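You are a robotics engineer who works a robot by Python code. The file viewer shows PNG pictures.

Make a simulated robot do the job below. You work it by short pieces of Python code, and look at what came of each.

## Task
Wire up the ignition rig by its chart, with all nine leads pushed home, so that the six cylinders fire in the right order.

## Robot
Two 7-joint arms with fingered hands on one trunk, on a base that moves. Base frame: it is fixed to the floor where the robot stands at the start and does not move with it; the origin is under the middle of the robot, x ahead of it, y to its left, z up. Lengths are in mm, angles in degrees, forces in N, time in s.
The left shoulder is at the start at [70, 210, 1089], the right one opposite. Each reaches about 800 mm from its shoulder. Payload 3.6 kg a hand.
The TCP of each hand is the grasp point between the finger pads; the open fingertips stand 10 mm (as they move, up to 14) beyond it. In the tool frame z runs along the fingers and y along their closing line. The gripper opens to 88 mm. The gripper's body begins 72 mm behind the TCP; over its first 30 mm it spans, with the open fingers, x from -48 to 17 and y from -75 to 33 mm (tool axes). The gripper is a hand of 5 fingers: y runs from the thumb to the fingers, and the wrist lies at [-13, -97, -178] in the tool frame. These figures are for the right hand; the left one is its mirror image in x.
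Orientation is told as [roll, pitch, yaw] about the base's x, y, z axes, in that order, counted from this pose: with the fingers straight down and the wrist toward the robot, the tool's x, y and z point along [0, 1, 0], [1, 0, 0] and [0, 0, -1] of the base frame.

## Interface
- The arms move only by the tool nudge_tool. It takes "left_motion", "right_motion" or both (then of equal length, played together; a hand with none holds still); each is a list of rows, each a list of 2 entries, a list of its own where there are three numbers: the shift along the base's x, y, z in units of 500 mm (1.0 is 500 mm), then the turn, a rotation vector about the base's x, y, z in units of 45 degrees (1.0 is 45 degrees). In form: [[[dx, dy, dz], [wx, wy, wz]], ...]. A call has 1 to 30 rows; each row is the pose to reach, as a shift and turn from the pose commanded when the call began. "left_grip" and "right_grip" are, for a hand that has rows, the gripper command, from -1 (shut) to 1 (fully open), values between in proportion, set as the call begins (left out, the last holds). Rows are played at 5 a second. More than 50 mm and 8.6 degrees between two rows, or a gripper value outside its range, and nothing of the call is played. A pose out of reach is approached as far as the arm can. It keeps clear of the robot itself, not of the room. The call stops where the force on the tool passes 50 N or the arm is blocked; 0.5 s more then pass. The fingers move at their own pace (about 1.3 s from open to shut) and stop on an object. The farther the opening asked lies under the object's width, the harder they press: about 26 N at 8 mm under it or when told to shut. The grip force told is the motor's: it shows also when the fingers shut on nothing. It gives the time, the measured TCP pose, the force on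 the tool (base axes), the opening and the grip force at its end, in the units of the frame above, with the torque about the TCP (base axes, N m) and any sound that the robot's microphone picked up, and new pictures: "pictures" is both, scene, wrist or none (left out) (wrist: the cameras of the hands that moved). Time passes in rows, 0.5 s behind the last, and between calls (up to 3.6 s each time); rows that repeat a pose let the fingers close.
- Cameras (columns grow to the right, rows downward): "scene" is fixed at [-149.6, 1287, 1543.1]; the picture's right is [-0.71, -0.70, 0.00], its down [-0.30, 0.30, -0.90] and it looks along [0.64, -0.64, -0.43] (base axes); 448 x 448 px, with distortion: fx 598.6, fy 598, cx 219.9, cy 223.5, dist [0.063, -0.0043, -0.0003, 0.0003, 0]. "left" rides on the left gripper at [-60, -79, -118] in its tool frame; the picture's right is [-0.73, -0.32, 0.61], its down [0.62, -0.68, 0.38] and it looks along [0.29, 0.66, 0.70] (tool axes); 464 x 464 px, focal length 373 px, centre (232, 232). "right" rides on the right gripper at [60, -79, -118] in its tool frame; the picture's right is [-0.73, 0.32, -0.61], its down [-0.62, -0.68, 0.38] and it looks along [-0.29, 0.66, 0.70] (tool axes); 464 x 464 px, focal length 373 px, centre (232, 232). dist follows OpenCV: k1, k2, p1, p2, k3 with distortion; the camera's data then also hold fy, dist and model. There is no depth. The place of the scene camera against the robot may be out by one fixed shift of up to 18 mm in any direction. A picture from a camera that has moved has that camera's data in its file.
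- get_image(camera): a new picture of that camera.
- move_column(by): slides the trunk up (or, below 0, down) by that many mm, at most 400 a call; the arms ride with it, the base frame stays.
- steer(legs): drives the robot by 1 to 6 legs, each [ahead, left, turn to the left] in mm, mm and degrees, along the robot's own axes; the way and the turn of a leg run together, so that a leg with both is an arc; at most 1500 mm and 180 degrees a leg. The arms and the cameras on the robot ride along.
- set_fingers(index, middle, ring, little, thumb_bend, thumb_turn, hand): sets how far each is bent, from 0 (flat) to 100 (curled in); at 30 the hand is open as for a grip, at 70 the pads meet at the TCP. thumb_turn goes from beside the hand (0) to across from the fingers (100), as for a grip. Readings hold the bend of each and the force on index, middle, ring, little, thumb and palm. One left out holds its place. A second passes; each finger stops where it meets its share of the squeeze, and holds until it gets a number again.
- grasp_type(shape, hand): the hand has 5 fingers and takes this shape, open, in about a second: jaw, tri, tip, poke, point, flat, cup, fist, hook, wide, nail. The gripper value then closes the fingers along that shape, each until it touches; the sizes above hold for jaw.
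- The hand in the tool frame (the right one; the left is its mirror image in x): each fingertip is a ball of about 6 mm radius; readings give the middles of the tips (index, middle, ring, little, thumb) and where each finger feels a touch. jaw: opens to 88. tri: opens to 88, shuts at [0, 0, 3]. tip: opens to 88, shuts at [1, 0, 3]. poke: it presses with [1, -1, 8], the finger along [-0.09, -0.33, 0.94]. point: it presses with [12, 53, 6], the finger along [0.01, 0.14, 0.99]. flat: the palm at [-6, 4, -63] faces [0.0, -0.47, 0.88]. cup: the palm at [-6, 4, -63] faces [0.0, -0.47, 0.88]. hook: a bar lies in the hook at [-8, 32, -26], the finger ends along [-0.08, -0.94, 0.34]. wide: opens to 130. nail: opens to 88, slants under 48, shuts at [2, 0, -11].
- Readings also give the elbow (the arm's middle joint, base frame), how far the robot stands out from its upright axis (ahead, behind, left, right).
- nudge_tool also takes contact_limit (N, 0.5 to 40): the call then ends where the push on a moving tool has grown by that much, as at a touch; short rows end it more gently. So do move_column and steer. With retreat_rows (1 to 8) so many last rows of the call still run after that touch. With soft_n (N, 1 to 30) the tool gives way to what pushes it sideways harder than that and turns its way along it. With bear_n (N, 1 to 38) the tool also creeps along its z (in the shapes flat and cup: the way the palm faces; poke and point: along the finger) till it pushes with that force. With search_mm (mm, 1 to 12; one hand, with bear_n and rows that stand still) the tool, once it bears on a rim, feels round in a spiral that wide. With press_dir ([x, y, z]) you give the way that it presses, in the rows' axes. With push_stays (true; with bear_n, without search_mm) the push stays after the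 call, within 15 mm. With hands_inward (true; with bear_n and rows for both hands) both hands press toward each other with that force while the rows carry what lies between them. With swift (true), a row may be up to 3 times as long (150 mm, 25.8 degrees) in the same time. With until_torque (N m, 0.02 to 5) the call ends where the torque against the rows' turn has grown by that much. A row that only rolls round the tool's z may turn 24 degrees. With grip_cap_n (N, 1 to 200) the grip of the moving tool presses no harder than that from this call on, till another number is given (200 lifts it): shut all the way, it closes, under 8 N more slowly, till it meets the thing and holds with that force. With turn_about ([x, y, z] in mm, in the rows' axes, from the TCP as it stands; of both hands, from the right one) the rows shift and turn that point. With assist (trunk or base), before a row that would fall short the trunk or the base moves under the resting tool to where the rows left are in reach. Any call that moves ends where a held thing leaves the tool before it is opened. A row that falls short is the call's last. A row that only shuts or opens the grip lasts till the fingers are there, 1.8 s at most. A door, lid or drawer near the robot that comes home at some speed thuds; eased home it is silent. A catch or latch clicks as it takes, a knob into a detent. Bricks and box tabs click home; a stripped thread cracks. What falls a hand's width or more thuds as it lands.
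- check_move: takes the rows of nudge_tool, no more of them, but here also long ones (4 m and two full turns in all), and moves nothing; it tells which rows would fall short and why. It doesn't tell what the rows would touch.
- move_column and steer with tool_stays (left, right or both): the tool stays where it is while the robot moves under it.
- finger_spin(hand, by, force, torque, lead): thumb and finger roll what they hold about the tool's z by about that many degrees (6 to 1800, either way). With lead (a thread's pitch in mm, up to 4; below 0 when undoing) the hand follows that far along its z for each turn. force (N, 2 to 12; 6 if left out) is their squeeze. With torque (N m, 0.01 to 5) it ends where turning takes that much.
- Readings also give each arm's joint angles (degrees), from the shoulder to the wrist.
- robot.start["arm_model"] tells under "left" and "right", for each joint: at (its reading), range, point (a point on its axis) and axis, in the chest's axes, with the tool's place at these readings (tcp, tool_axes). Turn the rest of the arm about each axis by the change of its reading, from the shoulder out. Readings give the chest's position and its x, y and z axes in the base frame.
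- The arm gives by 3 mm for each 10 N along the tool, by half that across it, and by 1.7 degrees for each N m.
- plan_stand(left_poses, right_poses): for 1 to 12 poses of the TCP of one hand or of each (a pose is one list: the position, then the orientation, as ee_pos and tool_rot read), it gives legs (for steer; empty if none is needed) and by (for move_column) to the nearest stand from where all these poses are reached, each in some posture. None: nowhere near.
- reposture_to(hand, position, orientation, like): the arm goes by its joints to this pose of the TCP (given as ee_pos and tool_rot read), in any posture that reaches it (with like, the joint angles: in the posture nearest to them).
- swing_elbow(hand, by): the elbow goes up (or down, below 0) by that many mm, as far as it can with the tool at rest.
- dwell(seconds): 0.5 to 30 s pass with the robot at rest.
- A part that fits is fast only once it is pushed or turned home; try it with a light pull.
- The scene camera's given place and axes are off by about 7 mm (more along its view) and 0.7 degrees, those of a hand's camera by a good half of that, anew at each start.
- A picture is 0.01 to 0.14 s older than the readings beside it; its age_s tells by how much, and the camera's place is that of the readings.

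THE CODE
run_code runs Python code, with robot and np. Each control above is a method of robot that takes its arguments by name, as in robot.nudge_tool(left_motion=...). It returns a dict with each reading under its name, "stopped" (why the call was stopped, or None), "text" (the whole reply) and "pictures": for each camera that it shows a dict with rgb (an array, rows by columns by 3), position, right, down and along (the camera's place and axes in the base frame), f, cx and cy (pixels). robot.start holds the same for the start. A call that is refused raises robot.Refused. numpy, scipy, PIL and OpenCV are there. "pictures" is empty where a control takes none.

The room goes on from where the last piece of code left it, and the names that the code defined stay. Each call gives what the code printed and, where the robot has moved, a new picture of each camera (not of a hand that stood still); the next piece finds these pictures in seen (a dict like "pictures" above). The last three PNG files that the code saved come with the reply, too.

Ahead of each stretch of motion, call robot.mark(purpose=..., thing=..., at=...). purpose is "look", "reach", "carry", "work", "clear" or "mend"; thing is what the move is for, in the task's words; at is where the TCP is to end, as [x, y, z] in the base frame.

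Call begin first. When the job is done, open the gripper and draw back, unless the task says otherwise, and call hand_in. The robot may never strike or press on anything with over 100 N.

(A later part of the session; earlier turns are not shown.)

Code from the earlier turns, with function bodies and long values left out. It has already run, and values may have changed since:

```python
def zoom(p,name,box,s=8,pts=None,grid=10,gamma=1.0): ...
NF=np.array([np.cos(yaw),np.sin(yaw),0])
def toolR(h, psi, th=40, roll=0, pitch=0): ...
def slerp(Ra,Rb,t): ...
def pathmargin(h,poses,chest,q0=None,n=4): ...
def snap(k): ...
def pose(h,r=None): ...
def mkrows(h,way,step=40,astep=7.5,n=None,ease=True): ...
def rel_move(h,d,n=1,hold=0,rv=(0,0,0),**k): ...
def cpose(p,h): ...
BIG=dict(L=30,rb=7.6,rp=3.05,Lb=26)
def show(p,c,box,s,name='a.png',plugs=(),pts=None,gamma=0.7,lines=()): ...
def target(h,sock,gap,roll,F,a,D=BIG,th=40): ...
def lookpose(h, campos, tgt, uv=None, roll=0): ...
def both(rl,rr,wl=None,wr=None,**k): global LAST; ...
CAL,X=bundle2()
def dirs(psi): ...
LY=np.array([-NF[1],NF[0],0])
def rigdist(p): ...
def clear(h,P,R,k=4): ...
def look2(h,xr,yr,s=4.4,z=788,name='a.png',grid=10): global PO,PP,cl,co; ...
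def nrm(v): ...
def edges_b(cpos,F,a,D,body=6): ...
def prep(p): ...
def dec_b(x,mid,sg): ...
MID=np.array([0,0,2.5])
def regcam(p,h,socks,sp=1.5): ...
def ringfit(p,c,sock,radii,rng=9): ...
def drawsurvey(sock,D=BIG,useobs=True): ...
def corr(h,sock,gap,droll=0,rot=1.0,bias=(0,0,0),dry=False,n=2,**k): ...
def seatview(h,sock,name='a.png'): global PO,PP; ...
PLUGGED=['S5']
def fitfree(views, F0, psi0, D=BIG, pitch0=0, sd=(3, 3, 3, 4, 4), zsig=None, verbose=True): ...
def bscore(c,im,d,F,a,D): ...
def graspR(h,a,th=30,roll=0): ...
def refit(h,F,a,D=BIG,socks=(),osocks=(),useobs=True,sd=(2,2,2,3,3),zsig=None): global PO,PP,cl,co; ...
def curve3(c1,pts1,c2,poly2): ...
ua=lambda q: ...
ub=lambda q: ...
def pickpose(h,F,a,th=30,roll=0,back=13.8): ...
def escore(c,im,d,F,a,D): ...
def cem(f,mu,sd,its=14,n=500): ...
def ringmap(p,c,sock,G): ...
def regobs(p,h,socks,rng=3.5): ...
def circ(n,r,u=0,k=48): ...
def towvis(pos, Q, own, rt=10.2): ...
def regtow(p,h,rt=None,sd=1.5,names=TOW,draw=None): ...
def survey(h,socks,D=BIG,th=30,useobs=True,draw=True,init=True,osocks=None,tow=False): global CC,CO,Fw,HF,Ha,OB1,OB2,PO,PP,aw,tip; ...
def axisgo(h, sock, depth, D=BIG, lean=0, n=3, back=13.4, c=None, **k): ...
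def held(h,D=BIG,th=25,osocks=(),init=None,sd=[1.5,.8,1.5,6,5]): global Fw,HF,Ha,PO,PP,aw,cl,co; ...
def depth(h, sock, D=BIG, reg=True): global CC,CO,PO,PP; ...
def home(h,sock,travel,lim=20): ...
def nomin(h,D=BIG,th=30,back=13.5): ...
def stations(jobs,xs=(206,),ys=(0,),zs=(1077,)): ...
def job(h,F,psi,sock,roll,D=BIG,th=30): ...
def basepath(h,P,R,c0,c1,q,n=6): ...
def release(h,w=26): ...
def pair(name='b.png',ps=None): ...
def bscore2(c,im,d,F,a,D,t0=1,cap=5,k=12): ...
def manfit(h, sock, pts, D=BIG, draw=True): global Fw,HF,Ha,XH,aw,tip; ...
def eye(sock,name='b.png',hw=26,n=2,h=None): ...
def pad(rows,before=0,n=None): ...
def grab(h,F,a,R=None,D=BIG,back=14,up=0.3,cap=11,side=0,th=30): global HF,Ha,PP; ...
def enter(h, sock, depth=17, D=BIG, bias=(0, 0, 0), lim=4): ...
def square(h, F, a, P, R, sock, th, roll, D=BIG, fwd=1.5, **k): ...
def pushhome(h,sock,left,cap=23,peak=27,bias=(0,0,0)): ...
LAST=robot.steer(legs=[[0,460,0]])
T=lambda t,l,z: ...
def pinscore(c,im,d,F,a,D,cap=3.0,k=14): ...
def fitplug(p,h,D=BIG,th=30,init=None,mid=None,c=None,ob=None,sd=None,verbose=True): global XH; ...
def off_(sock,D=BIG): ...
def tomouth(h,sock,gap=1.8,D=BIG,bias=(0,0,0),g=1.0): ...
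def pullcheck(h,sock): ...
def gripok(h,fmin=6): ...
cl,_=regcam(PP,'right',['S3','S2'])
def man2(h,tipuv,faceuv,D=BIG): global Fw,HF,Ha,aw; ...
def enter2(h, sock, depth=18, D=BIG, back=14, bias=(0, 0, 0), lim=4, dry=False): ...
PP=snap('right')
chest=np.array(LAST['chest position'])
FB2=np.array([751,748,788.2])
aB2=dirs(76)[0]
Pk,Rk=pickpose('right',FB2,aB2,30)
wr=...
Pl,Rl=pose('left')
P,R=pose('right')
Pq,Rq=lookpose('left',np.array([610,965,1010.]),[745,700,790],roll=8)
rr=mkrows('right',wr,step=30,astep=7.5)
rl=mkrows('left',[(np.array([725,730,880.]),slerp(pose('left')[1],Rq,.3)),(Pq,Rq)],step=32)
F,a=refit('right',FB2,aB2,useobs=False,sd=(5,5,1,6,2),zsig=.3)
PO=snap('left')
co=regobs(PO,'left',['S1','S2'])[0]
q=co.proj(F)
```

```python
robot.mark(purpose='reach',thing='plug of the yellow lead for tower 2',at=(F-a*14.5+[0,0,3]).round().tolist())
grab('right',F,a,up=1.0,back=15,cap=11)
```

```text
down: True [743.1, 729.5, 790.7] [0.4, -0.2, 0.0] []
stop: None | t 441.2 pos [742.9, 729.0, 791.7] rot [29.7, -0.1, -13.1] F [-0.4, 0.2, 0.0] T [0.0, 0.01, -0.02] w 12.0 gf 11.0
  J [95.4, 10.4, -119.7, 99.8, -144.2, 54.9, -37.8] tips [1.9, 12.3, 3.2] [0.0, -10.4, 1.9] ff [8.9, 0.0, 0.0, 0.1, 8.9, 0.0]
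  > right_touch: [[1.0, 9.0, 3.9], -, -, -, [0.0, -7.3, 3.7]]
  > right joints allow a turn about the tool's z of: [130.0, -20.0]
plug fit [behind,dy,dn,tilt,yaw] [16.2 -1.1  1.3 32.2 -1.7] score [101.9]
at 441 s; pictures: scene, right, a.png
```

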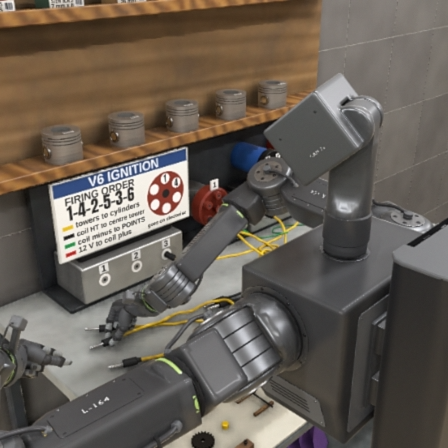

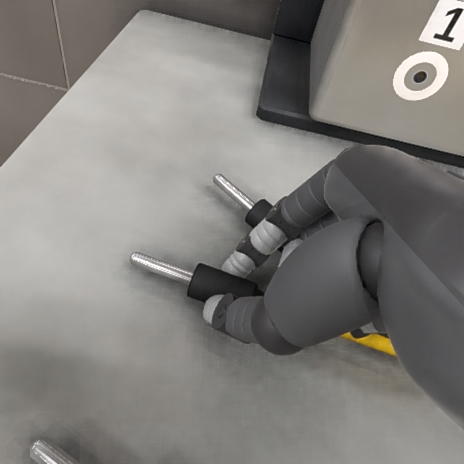

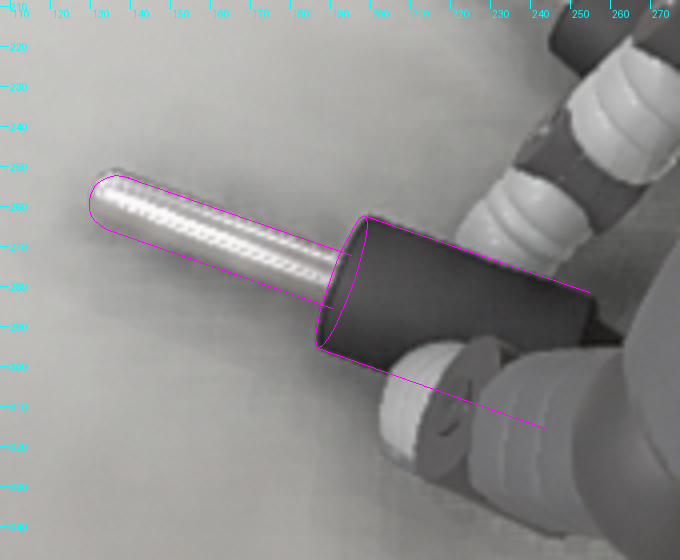

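```python
roll=42
XH=np.array([15.8,-.9,.8,31,0.]);F_,a_=dec_b(XH[None],MID,1);HF,Ha=F_[0],a_[0]
Pt,Rt=target('right','T2',14,roll,HF,Ha,BIG,30)
P,R=pose('right');chest=np.array(LAST['chest position'])
wr=[(np.array([750,712,822.]),toolR('right',70,30,2)),(np.array([782,580,885.]),toolR('right',32,30,15)),(np.array([778,400,922.]),toolR('right',6,30,32)),(np.array([772,280,915.]),toolR('right',-2,30,40)),(Pt-NF*22+[0,0,6],Rt),(Pt,Rt)]
print(Pt,[(round(m),q.tolist()) for m,q in pathmargin('right',[(P,R)]+wr,chest,q0=LAST['right_joint angles'])])
Pq,Rq=lookpose('left',np.array([735,600,1005.]),X['T2']-NF*10,roll=5)
rr=mkrows('right',wr,step=24,astep=7);rl=mkrows('left',[(np.array([700,760,920.]),slerp(pose('left')[1],Rq,.4)),(Pq,Rq)],step=32)
print(len(rr),len(rl))
rl=pad(rl,len(rr)-len(rl))
print(robot.check_move(left_motion=rl,right_motion=rr)['text'])
```

```text
[808.50672928 245.51290686 888.1767477 ] [(18, [89.0, 13.0, -112.0, 99.0, -146.0, 59.0, -45.0]), (20, [95.0, 13.0, -114.0, 101.0, -138.0, 61.0, -40.0]), (13, [112.0, 24.0, -120.0, 104.0, -112.0, 68.0, -22.0]), (9, [112.0, 55.0, -113.0, 107.0, -103.0, 72.0, -24.0]), (11, [102.0, 71.0, -101.0, 101.0, -100.0, 70.0, -38.0]), (15, [94.0, 72.0, -95.0, 93.0, -99.0, 66.0, -44.0]), (16, [93.0, 68.0, -95.0, 87.0, -98.0, 65.0, -46.0])]
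25 15
every row is in reach
left fingertips at the last pose, as now bent (base frame): [[794.0, 476.0, 912.0], [786.0, 524.0, 917.0], [785.0, 535.0, 905.0], [786.0, 542.0, 898.0], [757.0, 488.0, 915.0]]
right fingertips at the last pose, as now bent (base frame): [[811.0, 238.0, 879.0], [779.0, 227.0, 915.0], [764.0, 231.0, 916.0], [754.0, 232.0, 916.0], [810.0, 255.0, 893.0]]
at 441 s; pictures: scene
```

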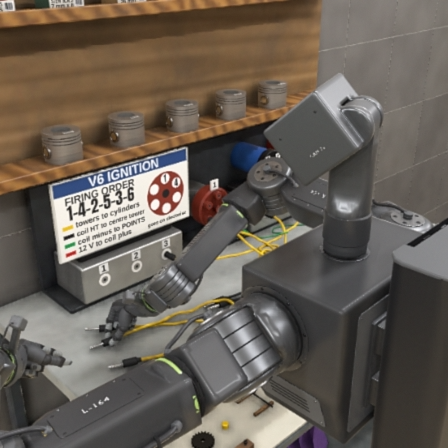

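```python
robot.mark(purpose='carry',thing='yellow plug to tower 2',at=Pt.round().tolist())
both(rl,rr)
survey('right',['T2','TC','T4'],BIG,th=31,osocks=['T2','TC','T4','T1','T6'],tow=True)
pair()
```

```text
stop: None | t 447.5 pos [777.0, 481.9, 914.5] rot [-75.9, 4.2, -16.4] F [0.6, -0.3, -0.6] T [0.0, -0.01, 0.01] w 28.2 gf 0.2
  J [61.6, 15.4, -67.9, 78.5, 93.4, -24.4, 50.7] tips [-0.2, 19.5, 3.3] [0.0, -19.7, 2.4] ff [0.1, 0.0, 0.1, 0.0, 0.0, 0.1]
  > right_touch: [[2.3, 8.8, 4.2], -, -, -, [1.5, -5.9, 4.8]]
  > left joints allow a turn about the tool's z of: [70.0, -90.0]
  > right joints allow a turn about the tool's z of: [50.0, -80.0]
stop: None | t 447.5 pos [809.8, 243.3, 888.6] rot [31.2, 42.0, -92.3] F [0.3, -0.1, 0.2] T [-0.02, -0.03, -0.02] w 11.5 gf 11.1
  J [109.9, 66.5, -117.9, 87.7, -91.2, 57.9, -45.4] tips [2.7, 11.3, 3.4] [2.1, -11.0, 2.3] ff [8.4, 0.0, 0.0, 0.0, 7.6, 0.0]
  > right_touch: [[2.3, 8.8, 4.2], -, -, -, [1.5, -5.9, 4.8]]
  > left joints allow a turn about the tool's z of: [70.0, -90.0]
  > right joints allow a turn about the tool's z of: [50.0, -80.0]
right tower fit: cam shift [-0.22 -0.02  0.47 10.43] score/pt 1.51
left joint shift [1.35 0.45] {'T2': np.float64(0.27), 'TC': np.float64(0.56), 'T4': np.float64(0.39), 'T1': np.float64(0.59), 'T6': np.float64(0.69)}
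plug fit [behind,dy,dn,tilt,yaw] [18.2 -2.2  1.8 17.1  4.7] score [118.8]
tip rel socket: in -11.3 left -11.1 up 7.3 | axis yaw -13.0 pitch 7.3
plug fit [behind,dy,dn,tilt,yaw] [17.6 -0.6  4.5 12.6  2.1] score [187.4, 187.2, 187.2]
tip rel socket: in -11.9 left -11.3 up 8.5 | axis yaw -13.9 pitch 12.3
at 448 s; pictures: scene, right, left, a.png, b.png
```

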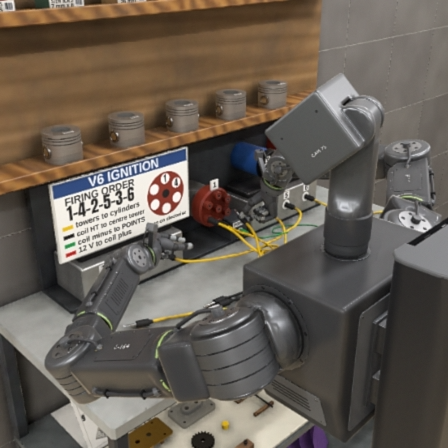

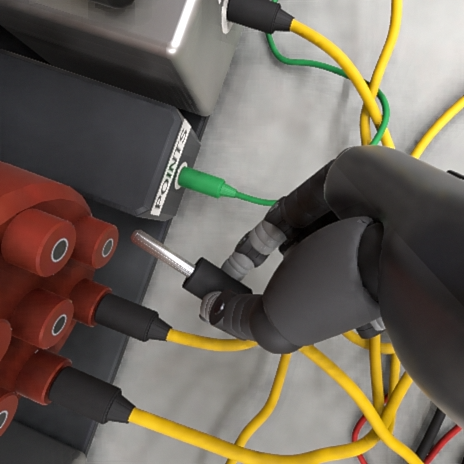

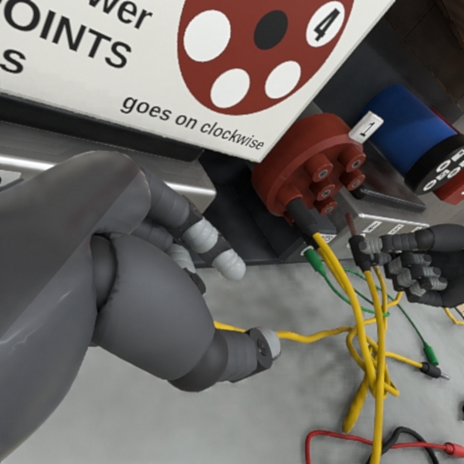

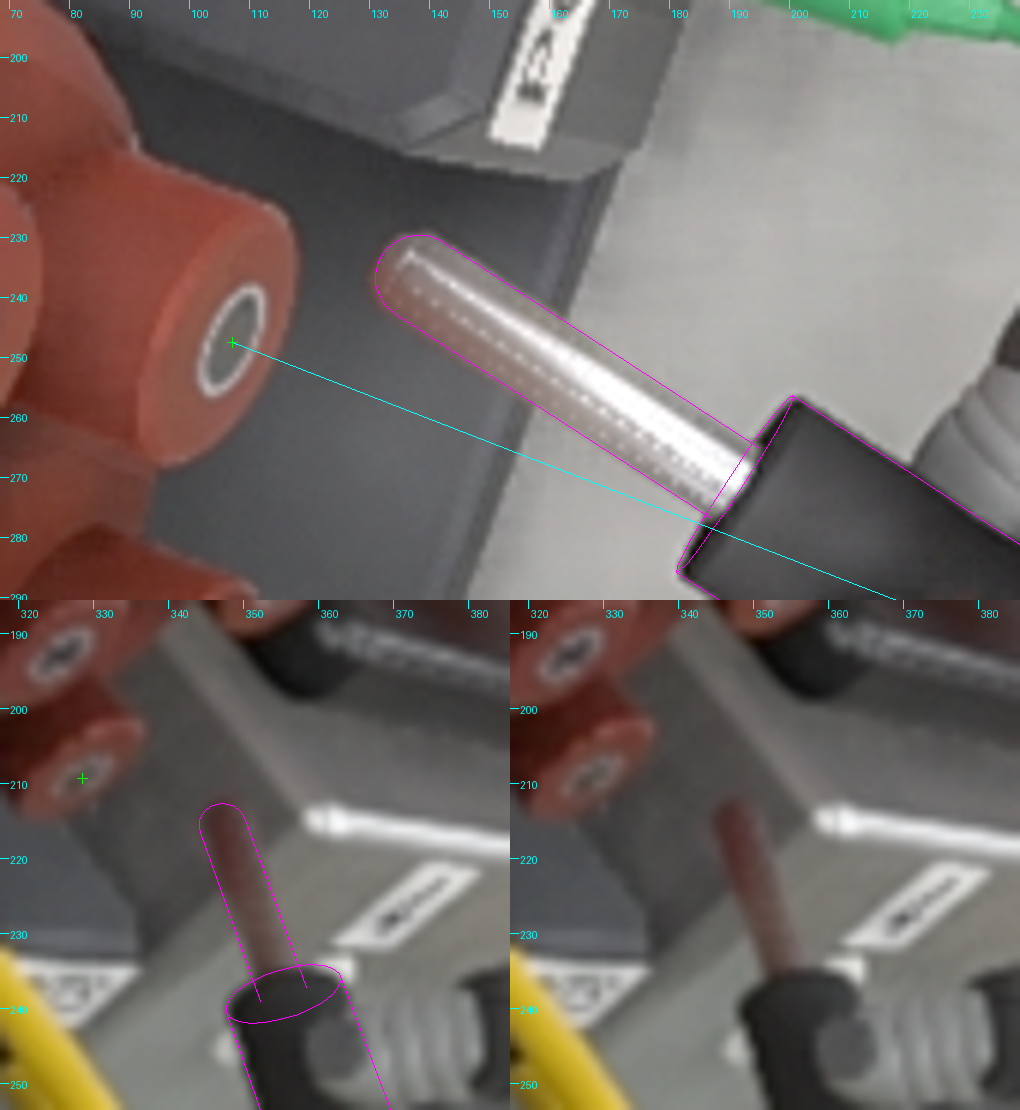

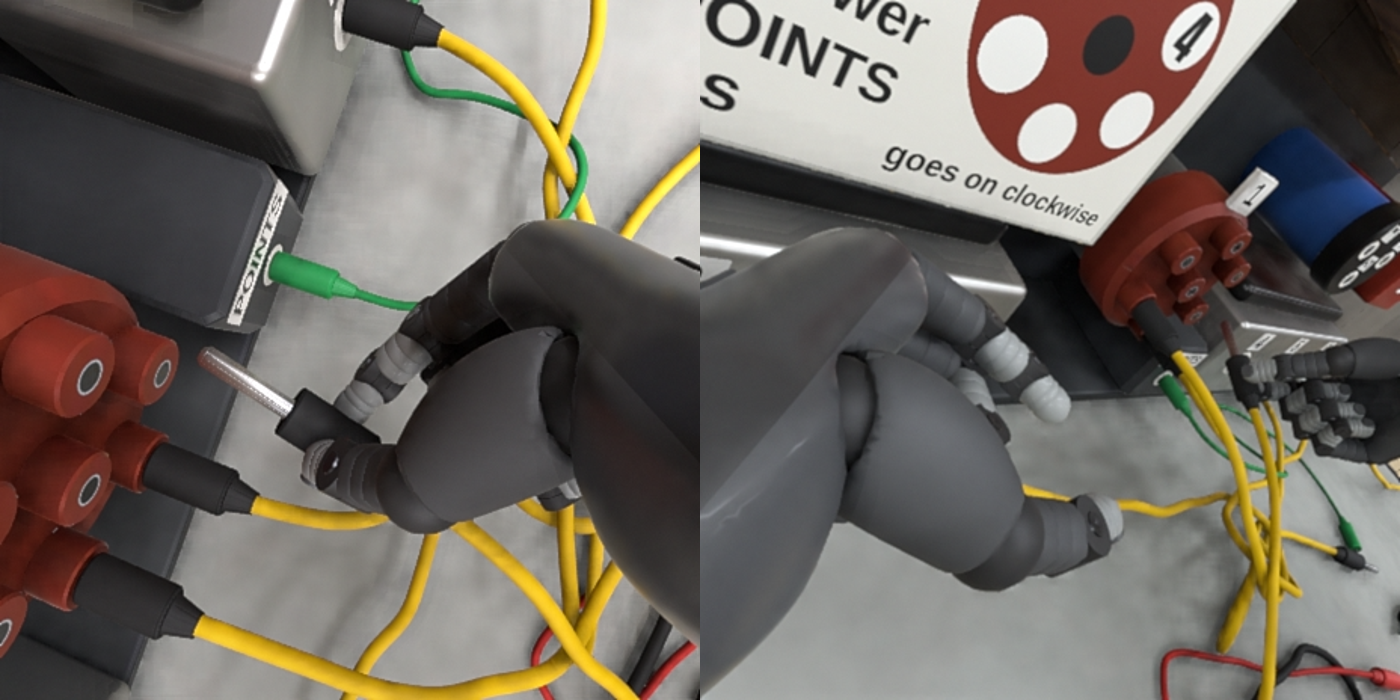

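```python
robot.mark(purpose='work',thing='push the yellow plug into tower 2',at=(X['T2']-NF*26).round().tolist())
tomouth('right','T2',2.2,g=.92)
survey('right',['T2','TC','T4'],BIG,th=16,osocks=['TC','T2','T4','T1','T6'],tow=True)
```

```text
stop: None | t 449.2 pos [818.9, 255.7, 881.8] rot [31.2, 42.0, -92.3] F [0.0, 0.4, 0.8] T [-0.03, -0.01, 0.01] w 11.4 gf 11.2
  J [108.4, 64.2, -117.8, 86.7, -91.5, 56.7, -43.8] tips [2.7, 11.3, 3.4] [2.1, -11.0, 2.3] ff [8.6, 0.0, 0.1, 0.0, 7.5, 0.0]
  > right_touch: [[1.0, 8.3, 3.7], -, -, -, [1.1, -5.8, 3.8]]
  > right joints allow a turn about the tool's z of: [50.0, -180.0]
right tower fit: cam shift [-0.42 -0.79  1.14 10.44] score/pt 1.57
left joint shift [1.35 0.6 ] {'TC': np.float64(0.4), 'T2': np.float64(0.26), 'T4': np.float64(0.38), 'T1': np.float64(0.6), 'T6': np.float64(0.73)}
plug fit [behind,dy,dn,tilt,yaw] [17.5 -1.9  2.  16.3 -0.2] score [116.0]
tip rel socket: in -3.5 left 3.1 up 2.9 | axis yaw -9.6 pitch 11.3
plug fit [behind,dy,dn,tilt,yaw] [17.1 -0.4  4.7 14.6 -0.9] score [172.0, 171.9, 171.9]
tip rel socket: in -3.5 left 3.2 up 1.2 | axis yaw -10.2 pitch 13.0
at 449 s; pictures: scene, right, a.png
```

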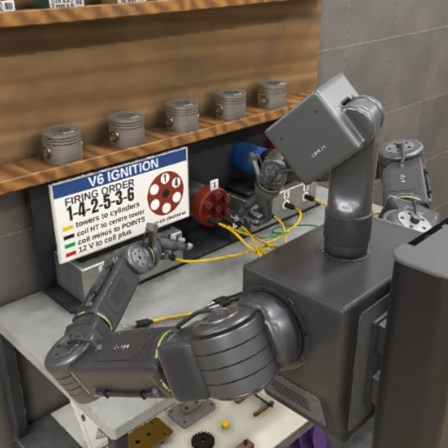

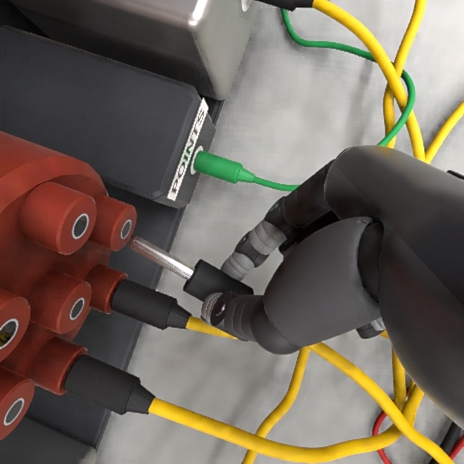

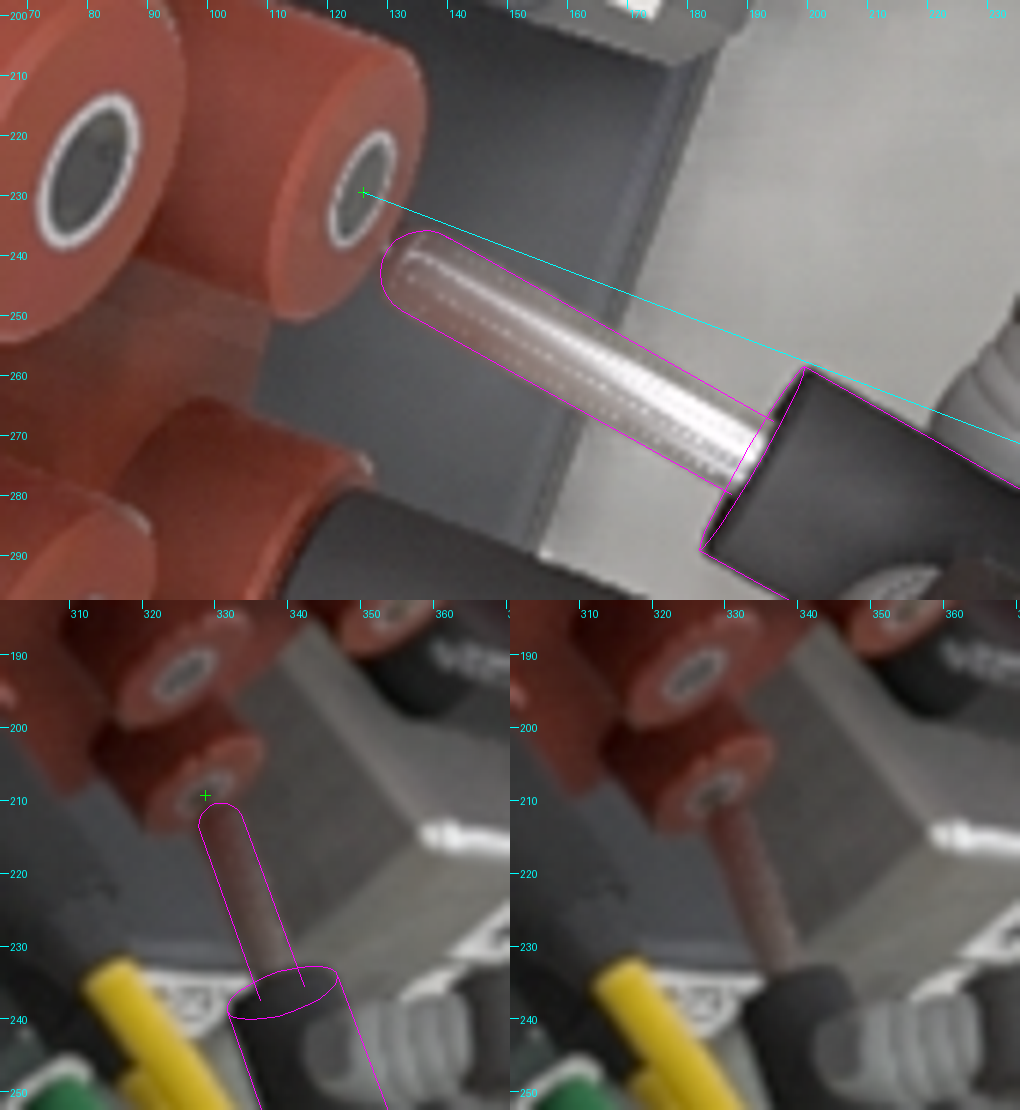

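```python
enter2('right','T2',18,back=17,bias=LY*.5,lim=5)
F,a,P,R=depth('right','T2',BIG,d0=13,sd=5)
```

```text
stop: stopped in row 9 (right hand): the force on the tool changed by as much as was asked; the commanded pose now lies on the row's line, as far along as the tool got | t 452.1 pos [833.5, 243.5, 890.0] rot [31.0, 42.0, -92.3] F [-2.1, 0.2, -0.2] T [0.03, 0.02, -0.03] w 11.4 gf 10.8
  J [107.4, 61.9, -116.2, 80.5, -88.4, 57.5, -48.6] tips [2.7, 11.3, 3.4] [0.7, -10.3, 2.2] ff [8.7, 0.0, 0.1, 0.0, 7.3, 0.0]
  > right_touch: [[1.2, 7.5, 4.3], -, -, -, [-0.1, -5.8, 3.4]]
  > right joints allow a turn about the tool's z of: [50.0, -170.0]
  > stopped in row 9 (right hand): the force on the tool changed by as much as was asked; the commanded pose now lies on the row's line, as far along as the tool got
left joint shift [1.15 0.35] {'T2': np.float64(0.22)}
right T2 [-2.   0.6] 0.79; cam shift [-0.7 -0.5 -0.3] [-0.01  0.01 -0.  ] res 0.0
depth 13.0 yaw -1.5 pitch 3.2
body centre in tool [ 1.  -1.1  7.6] axis [ 0.88 -0.02  0.47]
at 452 s; pictures: scene, right, a.png
```

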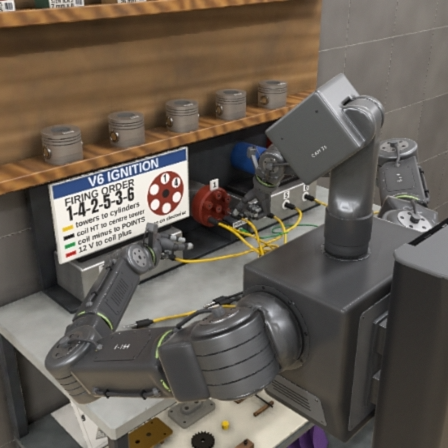

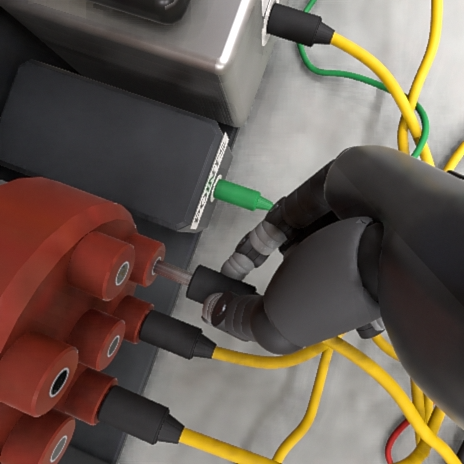

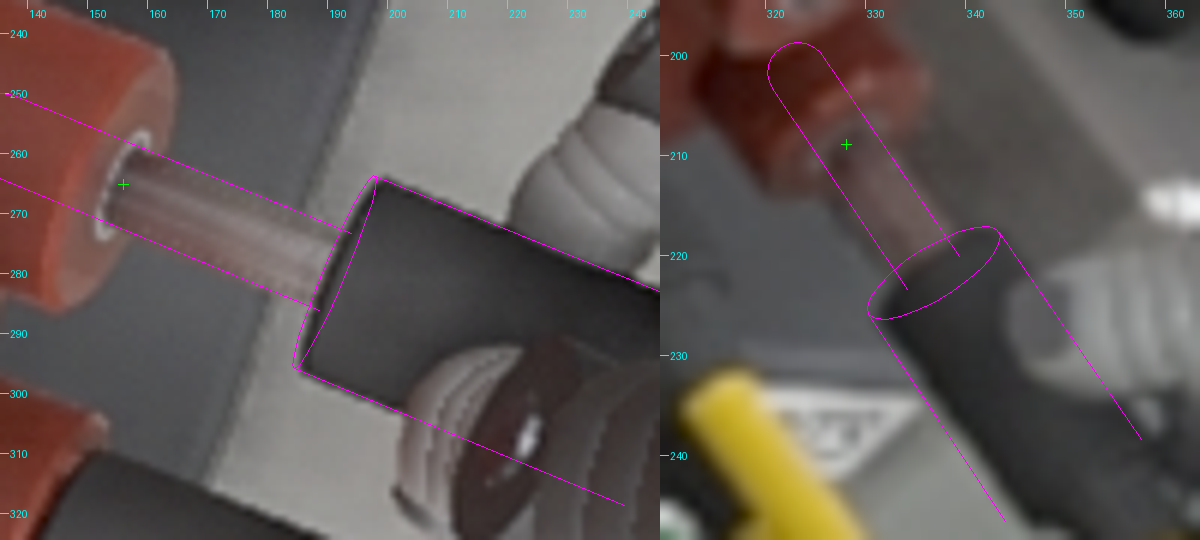

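```python
M=P+R@MID;t=(M-F)@a;B=F+a*t;e=B-X['T2'];off=-(e-NF*(e@NF));print(off,t)
nn=nrm(R[:,2]-NF*(R[:,2]@NF))
rel_move('right',off*.8+nn*1.2+NF*9,n=3,contact_limit=9)
F,a,P,R=depth('right','T2',BIG,d0=18,sd=3)
```

```text
[-0.03787734 -0.90992712  1.8715356 ] -16.71646279830121
stop: None | t 453.1 pos [841.0, 243.4, 890.2] rot [31.0, 42.1, -92.4] F [-8.5, -0.8, 0.1] T [0.01, 0.07, 0.01] w 11.4 gf 11.4
  J [106.5, 60.3, -115.7, 77.7, -87.2, 57.5, -49.9] tips [1.4, 10.6, 3.7] [0.1, -10.0, 2.3] ff [9.3, 0.1, 0.1, 0.0, 8.4, 0.1]
  > right_touch: [[0.6, 8.6, 3.2], -, -, -, [-0.9, -6.9, 3.8]]
  > right joints allow a turn about the tool's z of: [40.0, -160.0]
left joint shift [-1.3  4.4] {'T2': np.float64(0.32)}
right T2 [-2.2  0.4] 0.58; 
depth 19.2 yaw -2.6 pitch 2.4
body centre in tool [-1.  -0.9  7.6] axis [0.89 0.01 0.46]
at 453 s; pictures: scene, right, a.png
```

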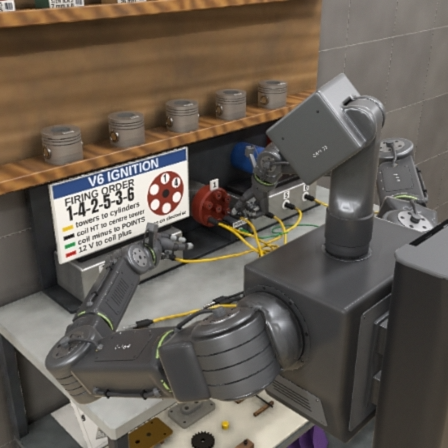

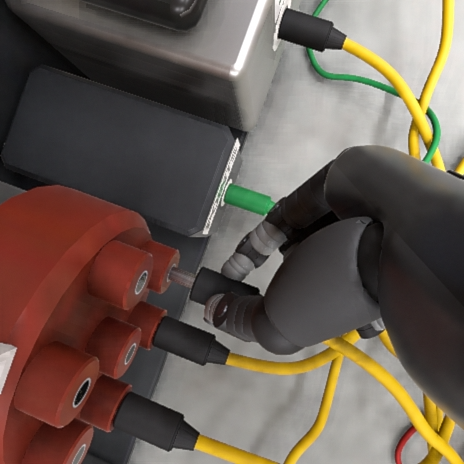

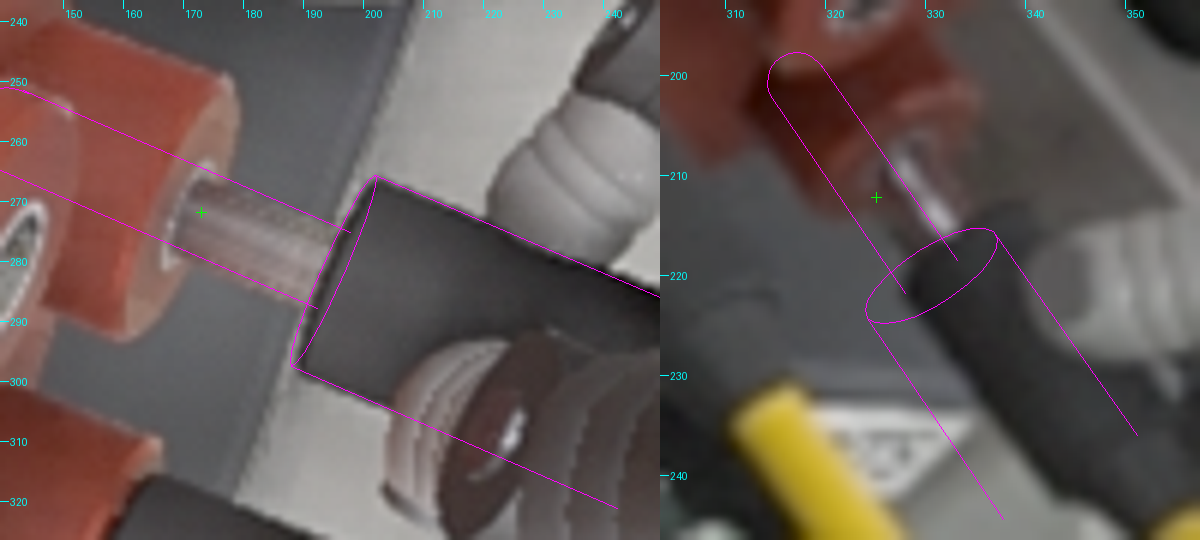

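```python
ok=pushhome('right','T2',11.5,cap=23,bias=nn*1.0);print(ok,[l for l in LAST['text'].split('\n') if 'heard' in l])
```

```text
stop: None | t 455.1 pos [855.9, 240.5, 891.7] rot [30.9, 42.0, -92.4] F [-18.3, -1.3, 3.4] T [0.02, 0.12, -0.05] w 9.4 gf 22.9
  J [104.6, 56.8, -114.6, 71.6, -84.8, 57.6, -53.0] tips [0.7, 10.9, 3.3] [-0.8, -7.4, 2.0] ff [19.7, 0.0, 0.0, 0.0, 21.1, 0.1]
  > right_touch: [[-0.8, 6.6, 3.4], -, -, -, [-1.4, -4.7, 2.8]]
  > right joints allow a turn about the tool's z of: [40.0, -160.0]
  > heard: snap
True ['heard: snap']
at 455 s; pictures: scene, right, a.png
```

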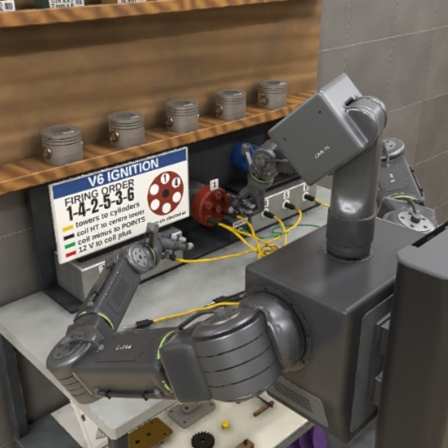

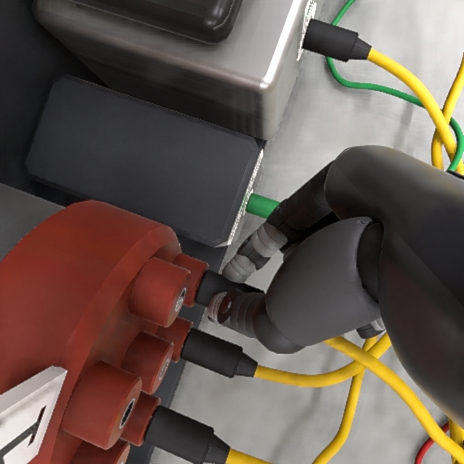

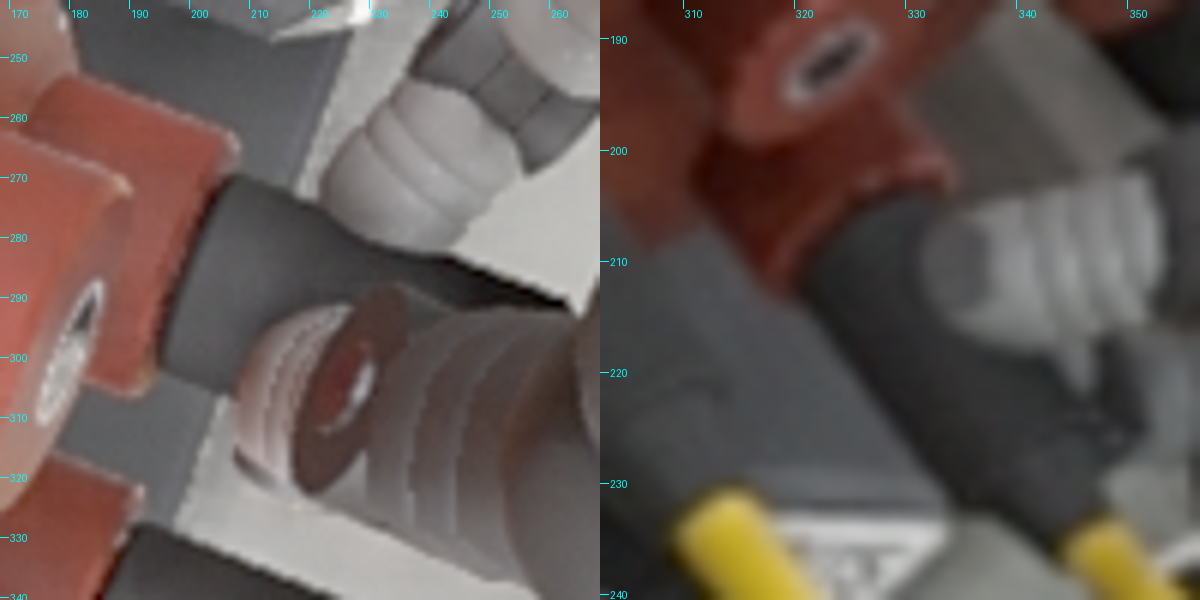

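```python
pullcheck('right','T2')
ps=snap('scene');zoom(ps,'b.png',(110,230,290,350),6,gamma=.8)
PO=snap('left');PP=snap('right');pair('c.png')
```

```text
pull 7.9 N False [851.7, 242.4, 890.4] []
at 457 s; pictures: scene, right, left, b.png, c.png
```

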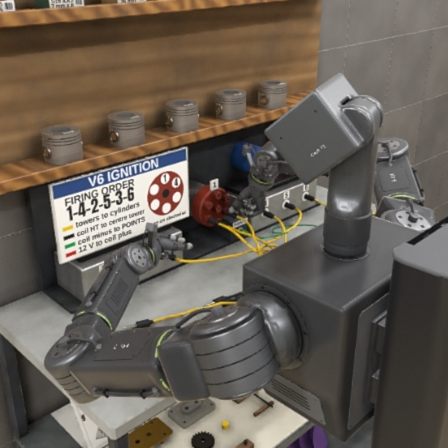

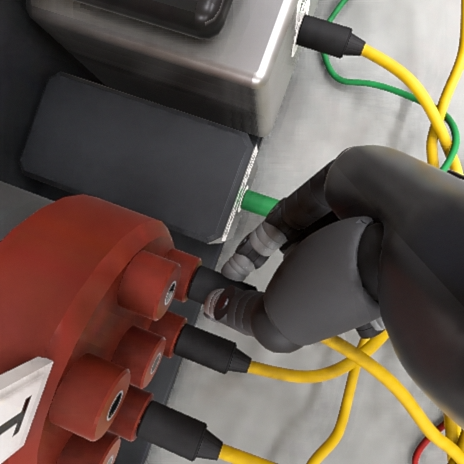

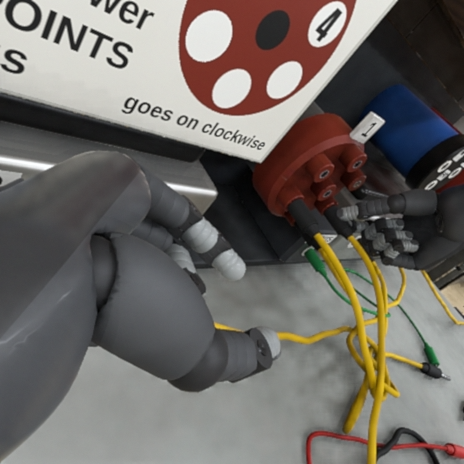

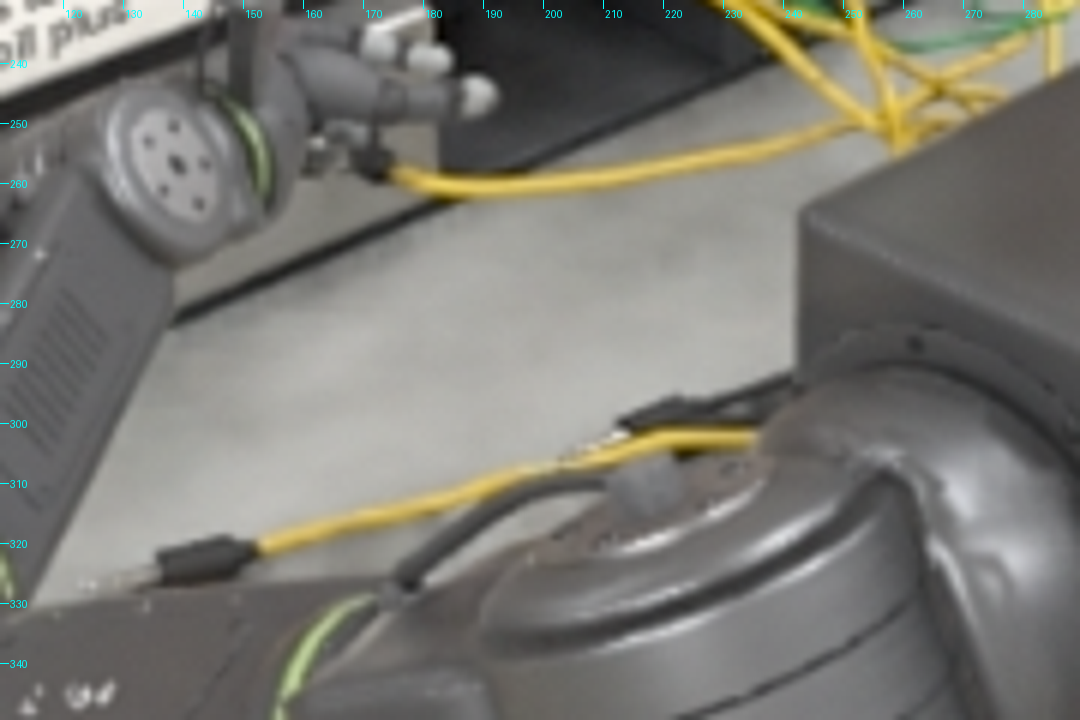

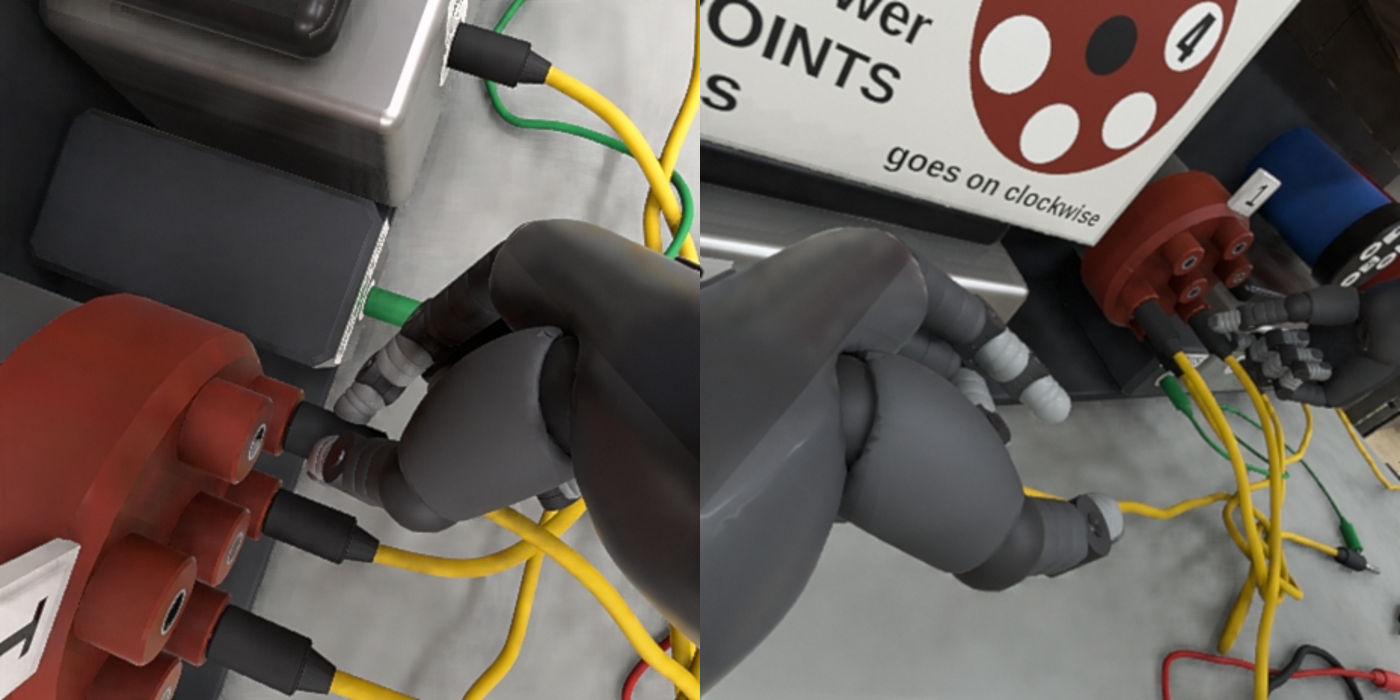

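```python
PLUGGED.append('T2')
chest=np.array(LAST['chest position'])
FK=np.array([698,474,788.2]);aK=dirs(74)[0]
Pk,Rk=pickpose('right',FK,aK,30);Ph=Pk-aK*32+[0,0,48]
P,R=pose('right')
wr=[(P-R[:,2]*32-NF*8,R),(np.array([775,255,945.]),toolR('right',15,30,32)),(np.array([705,350,900.]),toolR('right',55,30,10)),(Ph,Rk)]
print([(round(m),q.tolist()) for m,q in pathmargin('right',[(P,R)]+wr,chest,q0=LAST['right_joint angles'])])
Pq,Rq=lookpose('left',np.array([700,690,1000.]),[715,430,800],uv=(345,300),roll=5);print(Pq)
Pl,Rl=pose('left');print([(round(m),q.tolist()) for m,q in pathmargin('left',[(Pl,Rl),(Pq,Rq)],chest,q0=LAST['left_joint angles'])])
robot.mark(purpose='clear',thing='yellow plug in tower 2',at=wr[0][0].round().tolist())
release('right',22)
P,R=pose('right');wr[0]=(P-R[:,2]*32-NF*8,R)
robot.mark(purpose='reach',thing='plug of the black lead',at=Ph.round().tolist())
rr=mkrows('right',wr,step=30,astep=7.5);rl=mkrows('left',[(Pq,Rq)],step=25)
both(rl,rr,wr=28)
look2('right',(630,760),(380,540),s=4.3);pair()
```

```text
[(18, [96.0, 60.0, -100.0, 76.0, -93.0, 63.0, -50.0]), (15, [97.0, 66.0, -97.0, 81.0, -94.0, 66.0, -51.0]), (8, [106.0, 72.0, -100.0, 96.0, -97.0, 73.0, -63.0]), (19, [84.0, 81.0, -85.0, 125.0, -117.0, 61.0, -82.0]), (13, [59.0, 75.0, -73.0, 131.0, -139.0, 51.0, -84.0])]
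[731.44154587 593.3032695  884.09667173]
[(38, [58.0, 15.0, -63.0, 79.0, 89.0, -28.0, 51.0]), (37, [53.0, 32.0, -57.0, 95.0, 89.0, -44.0, 47.0])]
stop: None | t 461.9 pos [731.1, 593.9, 884.7] rot [-62.9, 7.4, -21.8] F [0.6, 0.3, -0.2] T [0.01, 0.02, 0.04] w 28.2 gf 0.1
  J [60.8, 34.0, -68.4, 94.5, 96.4, -36.7, 45.4] tips [-0.2, 19.5, 3.3] [0.0, -19.7, 2.4] ff [0.1, 0.1, 0.0, 0.0, 0.1, 0.0]
  > left joints allow a turn about the tool's z of: [80.0, -100.0]
  > right joints allow a turn about the tool's z of: [360.0, -40.0]
stop: None | t 461.9 pos [685.8, 429.4, 838.8] rot [30.1, 0.0, -16.2] F [-0.3, 0.0, 0.7] T [0.01, -0.03, 0.0] w 29.3 gf 0.1
  J [100.7, 73.8, -120.1, 130.3, -143.9, 43.0, -71.7] tips [-0.4, 19.5, 2.5] [0.2, -20.8, 1.9] ff [0.1, 0.0, 0.0, 0.1, 0.0, 0.0]
  > left joints allow a turn about the tool's z of: [80.0, -100.0]
  > right joints allow a turn about the tool's z of: [360.0, -40.0]
at 462 s; pictures: scene, right, left, a.png, b.png
```

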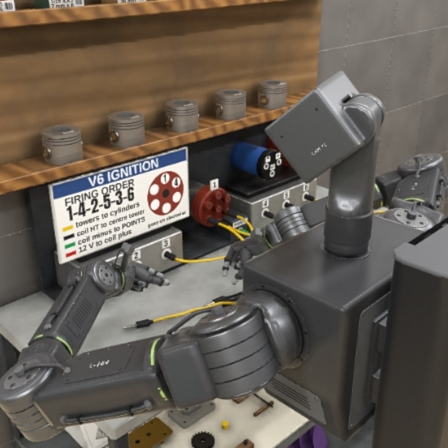

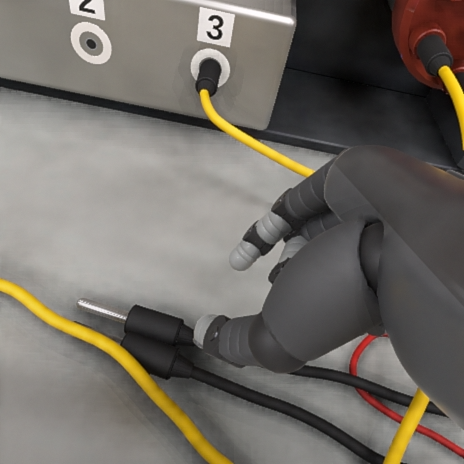

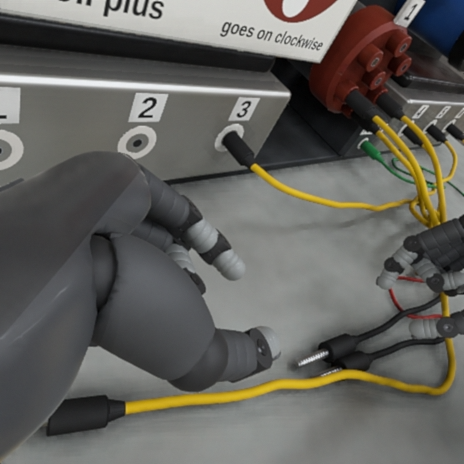

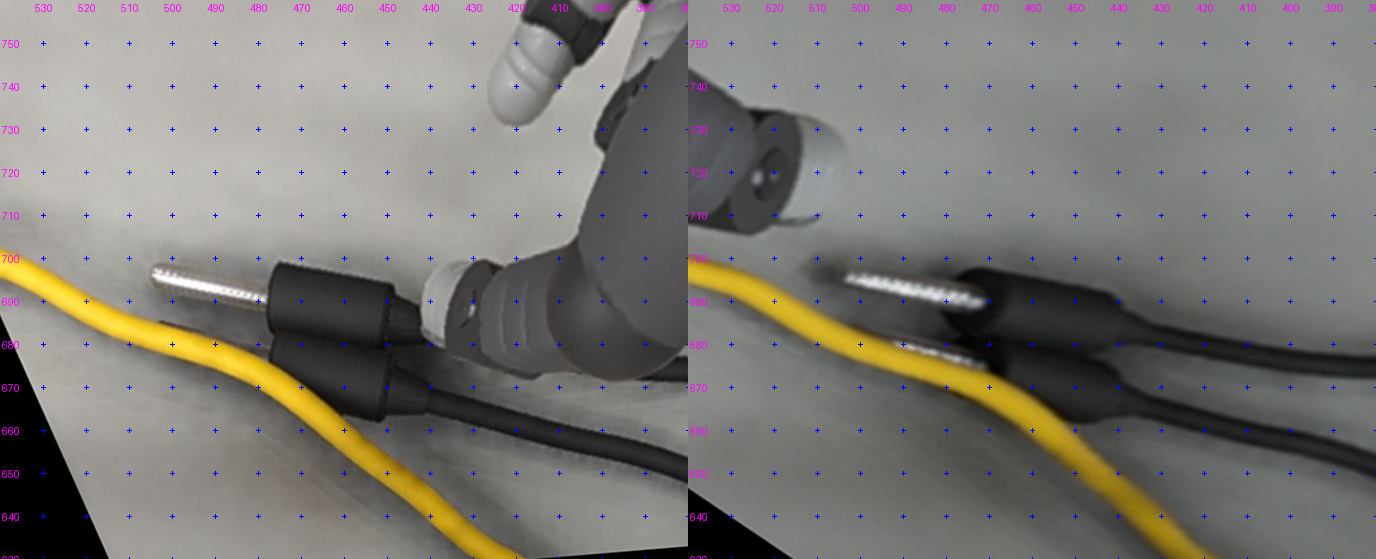

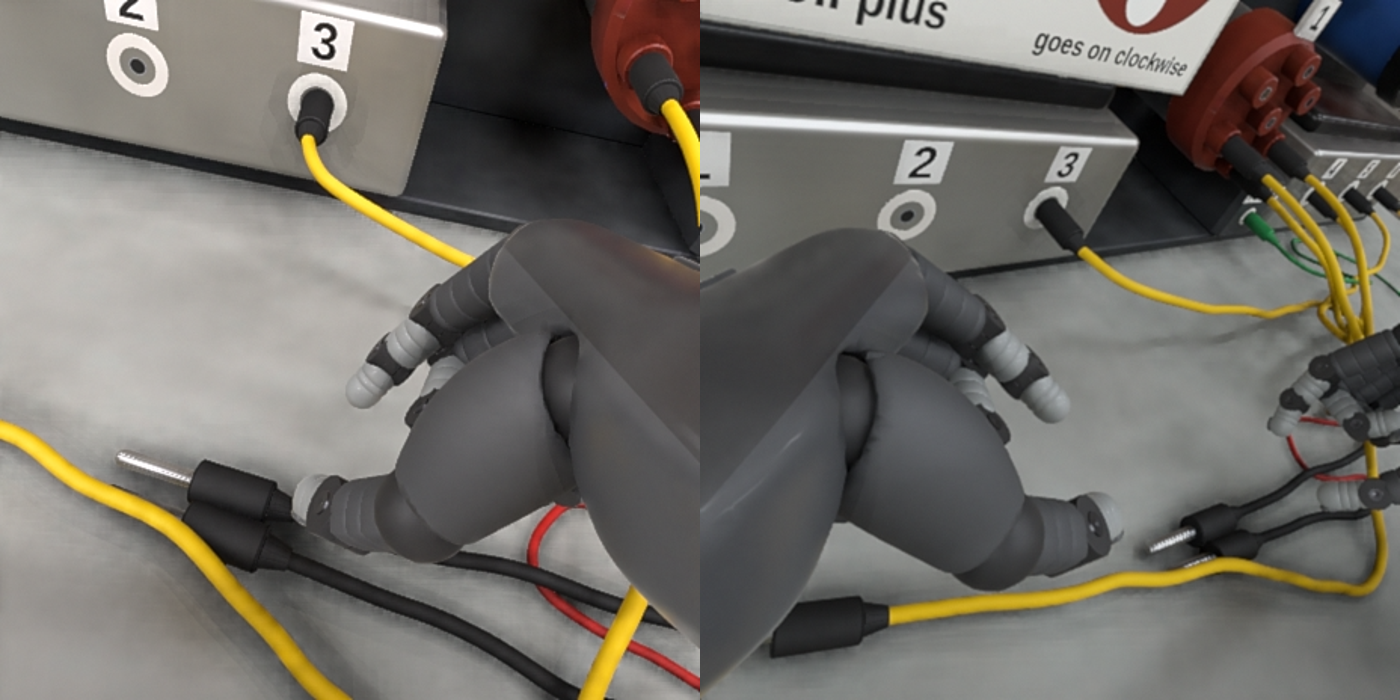

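```python
FK1,aK1=refit('right',np.array([690.5,476,788.2]),dirs(79)[0],useobs=False,sd=(2,2,1,4,2),zsig=.3)
FK2,aK2=fitfree([(PP,cl)],np.array([673.5,476,788.2]),79,BIG,0,(2,2,1,4,2),.3)
_=show(PP,cl,(60,280,230,400),6,'a.png',plugs=[(FK1,aK1,BIG),(FK2,aK2,BIG)],gamma=.5)
co=regobs(PO,'left',['S2','S1'])[0]
_=show(PO,co,(280,310,400,400),8,'b.png',plugs=[(FK1,aK1,BIG),(FK2,aK2,BIG)],gamma=.5)
```

```text
plug at [691.3 475.9 788.1  75.6  -0.4] score 103.6
body centre in tool [ 3.1 -8.6 58.9] axis [ 0.86 -0.03  0.51]
plug at [675.  476.7 788.2  77.5   0.2] score 92.1
left joint shift [4.   0.75] {'S2': np.float64(1.7)}
at 462 s; pictures: a.png, b.png
```

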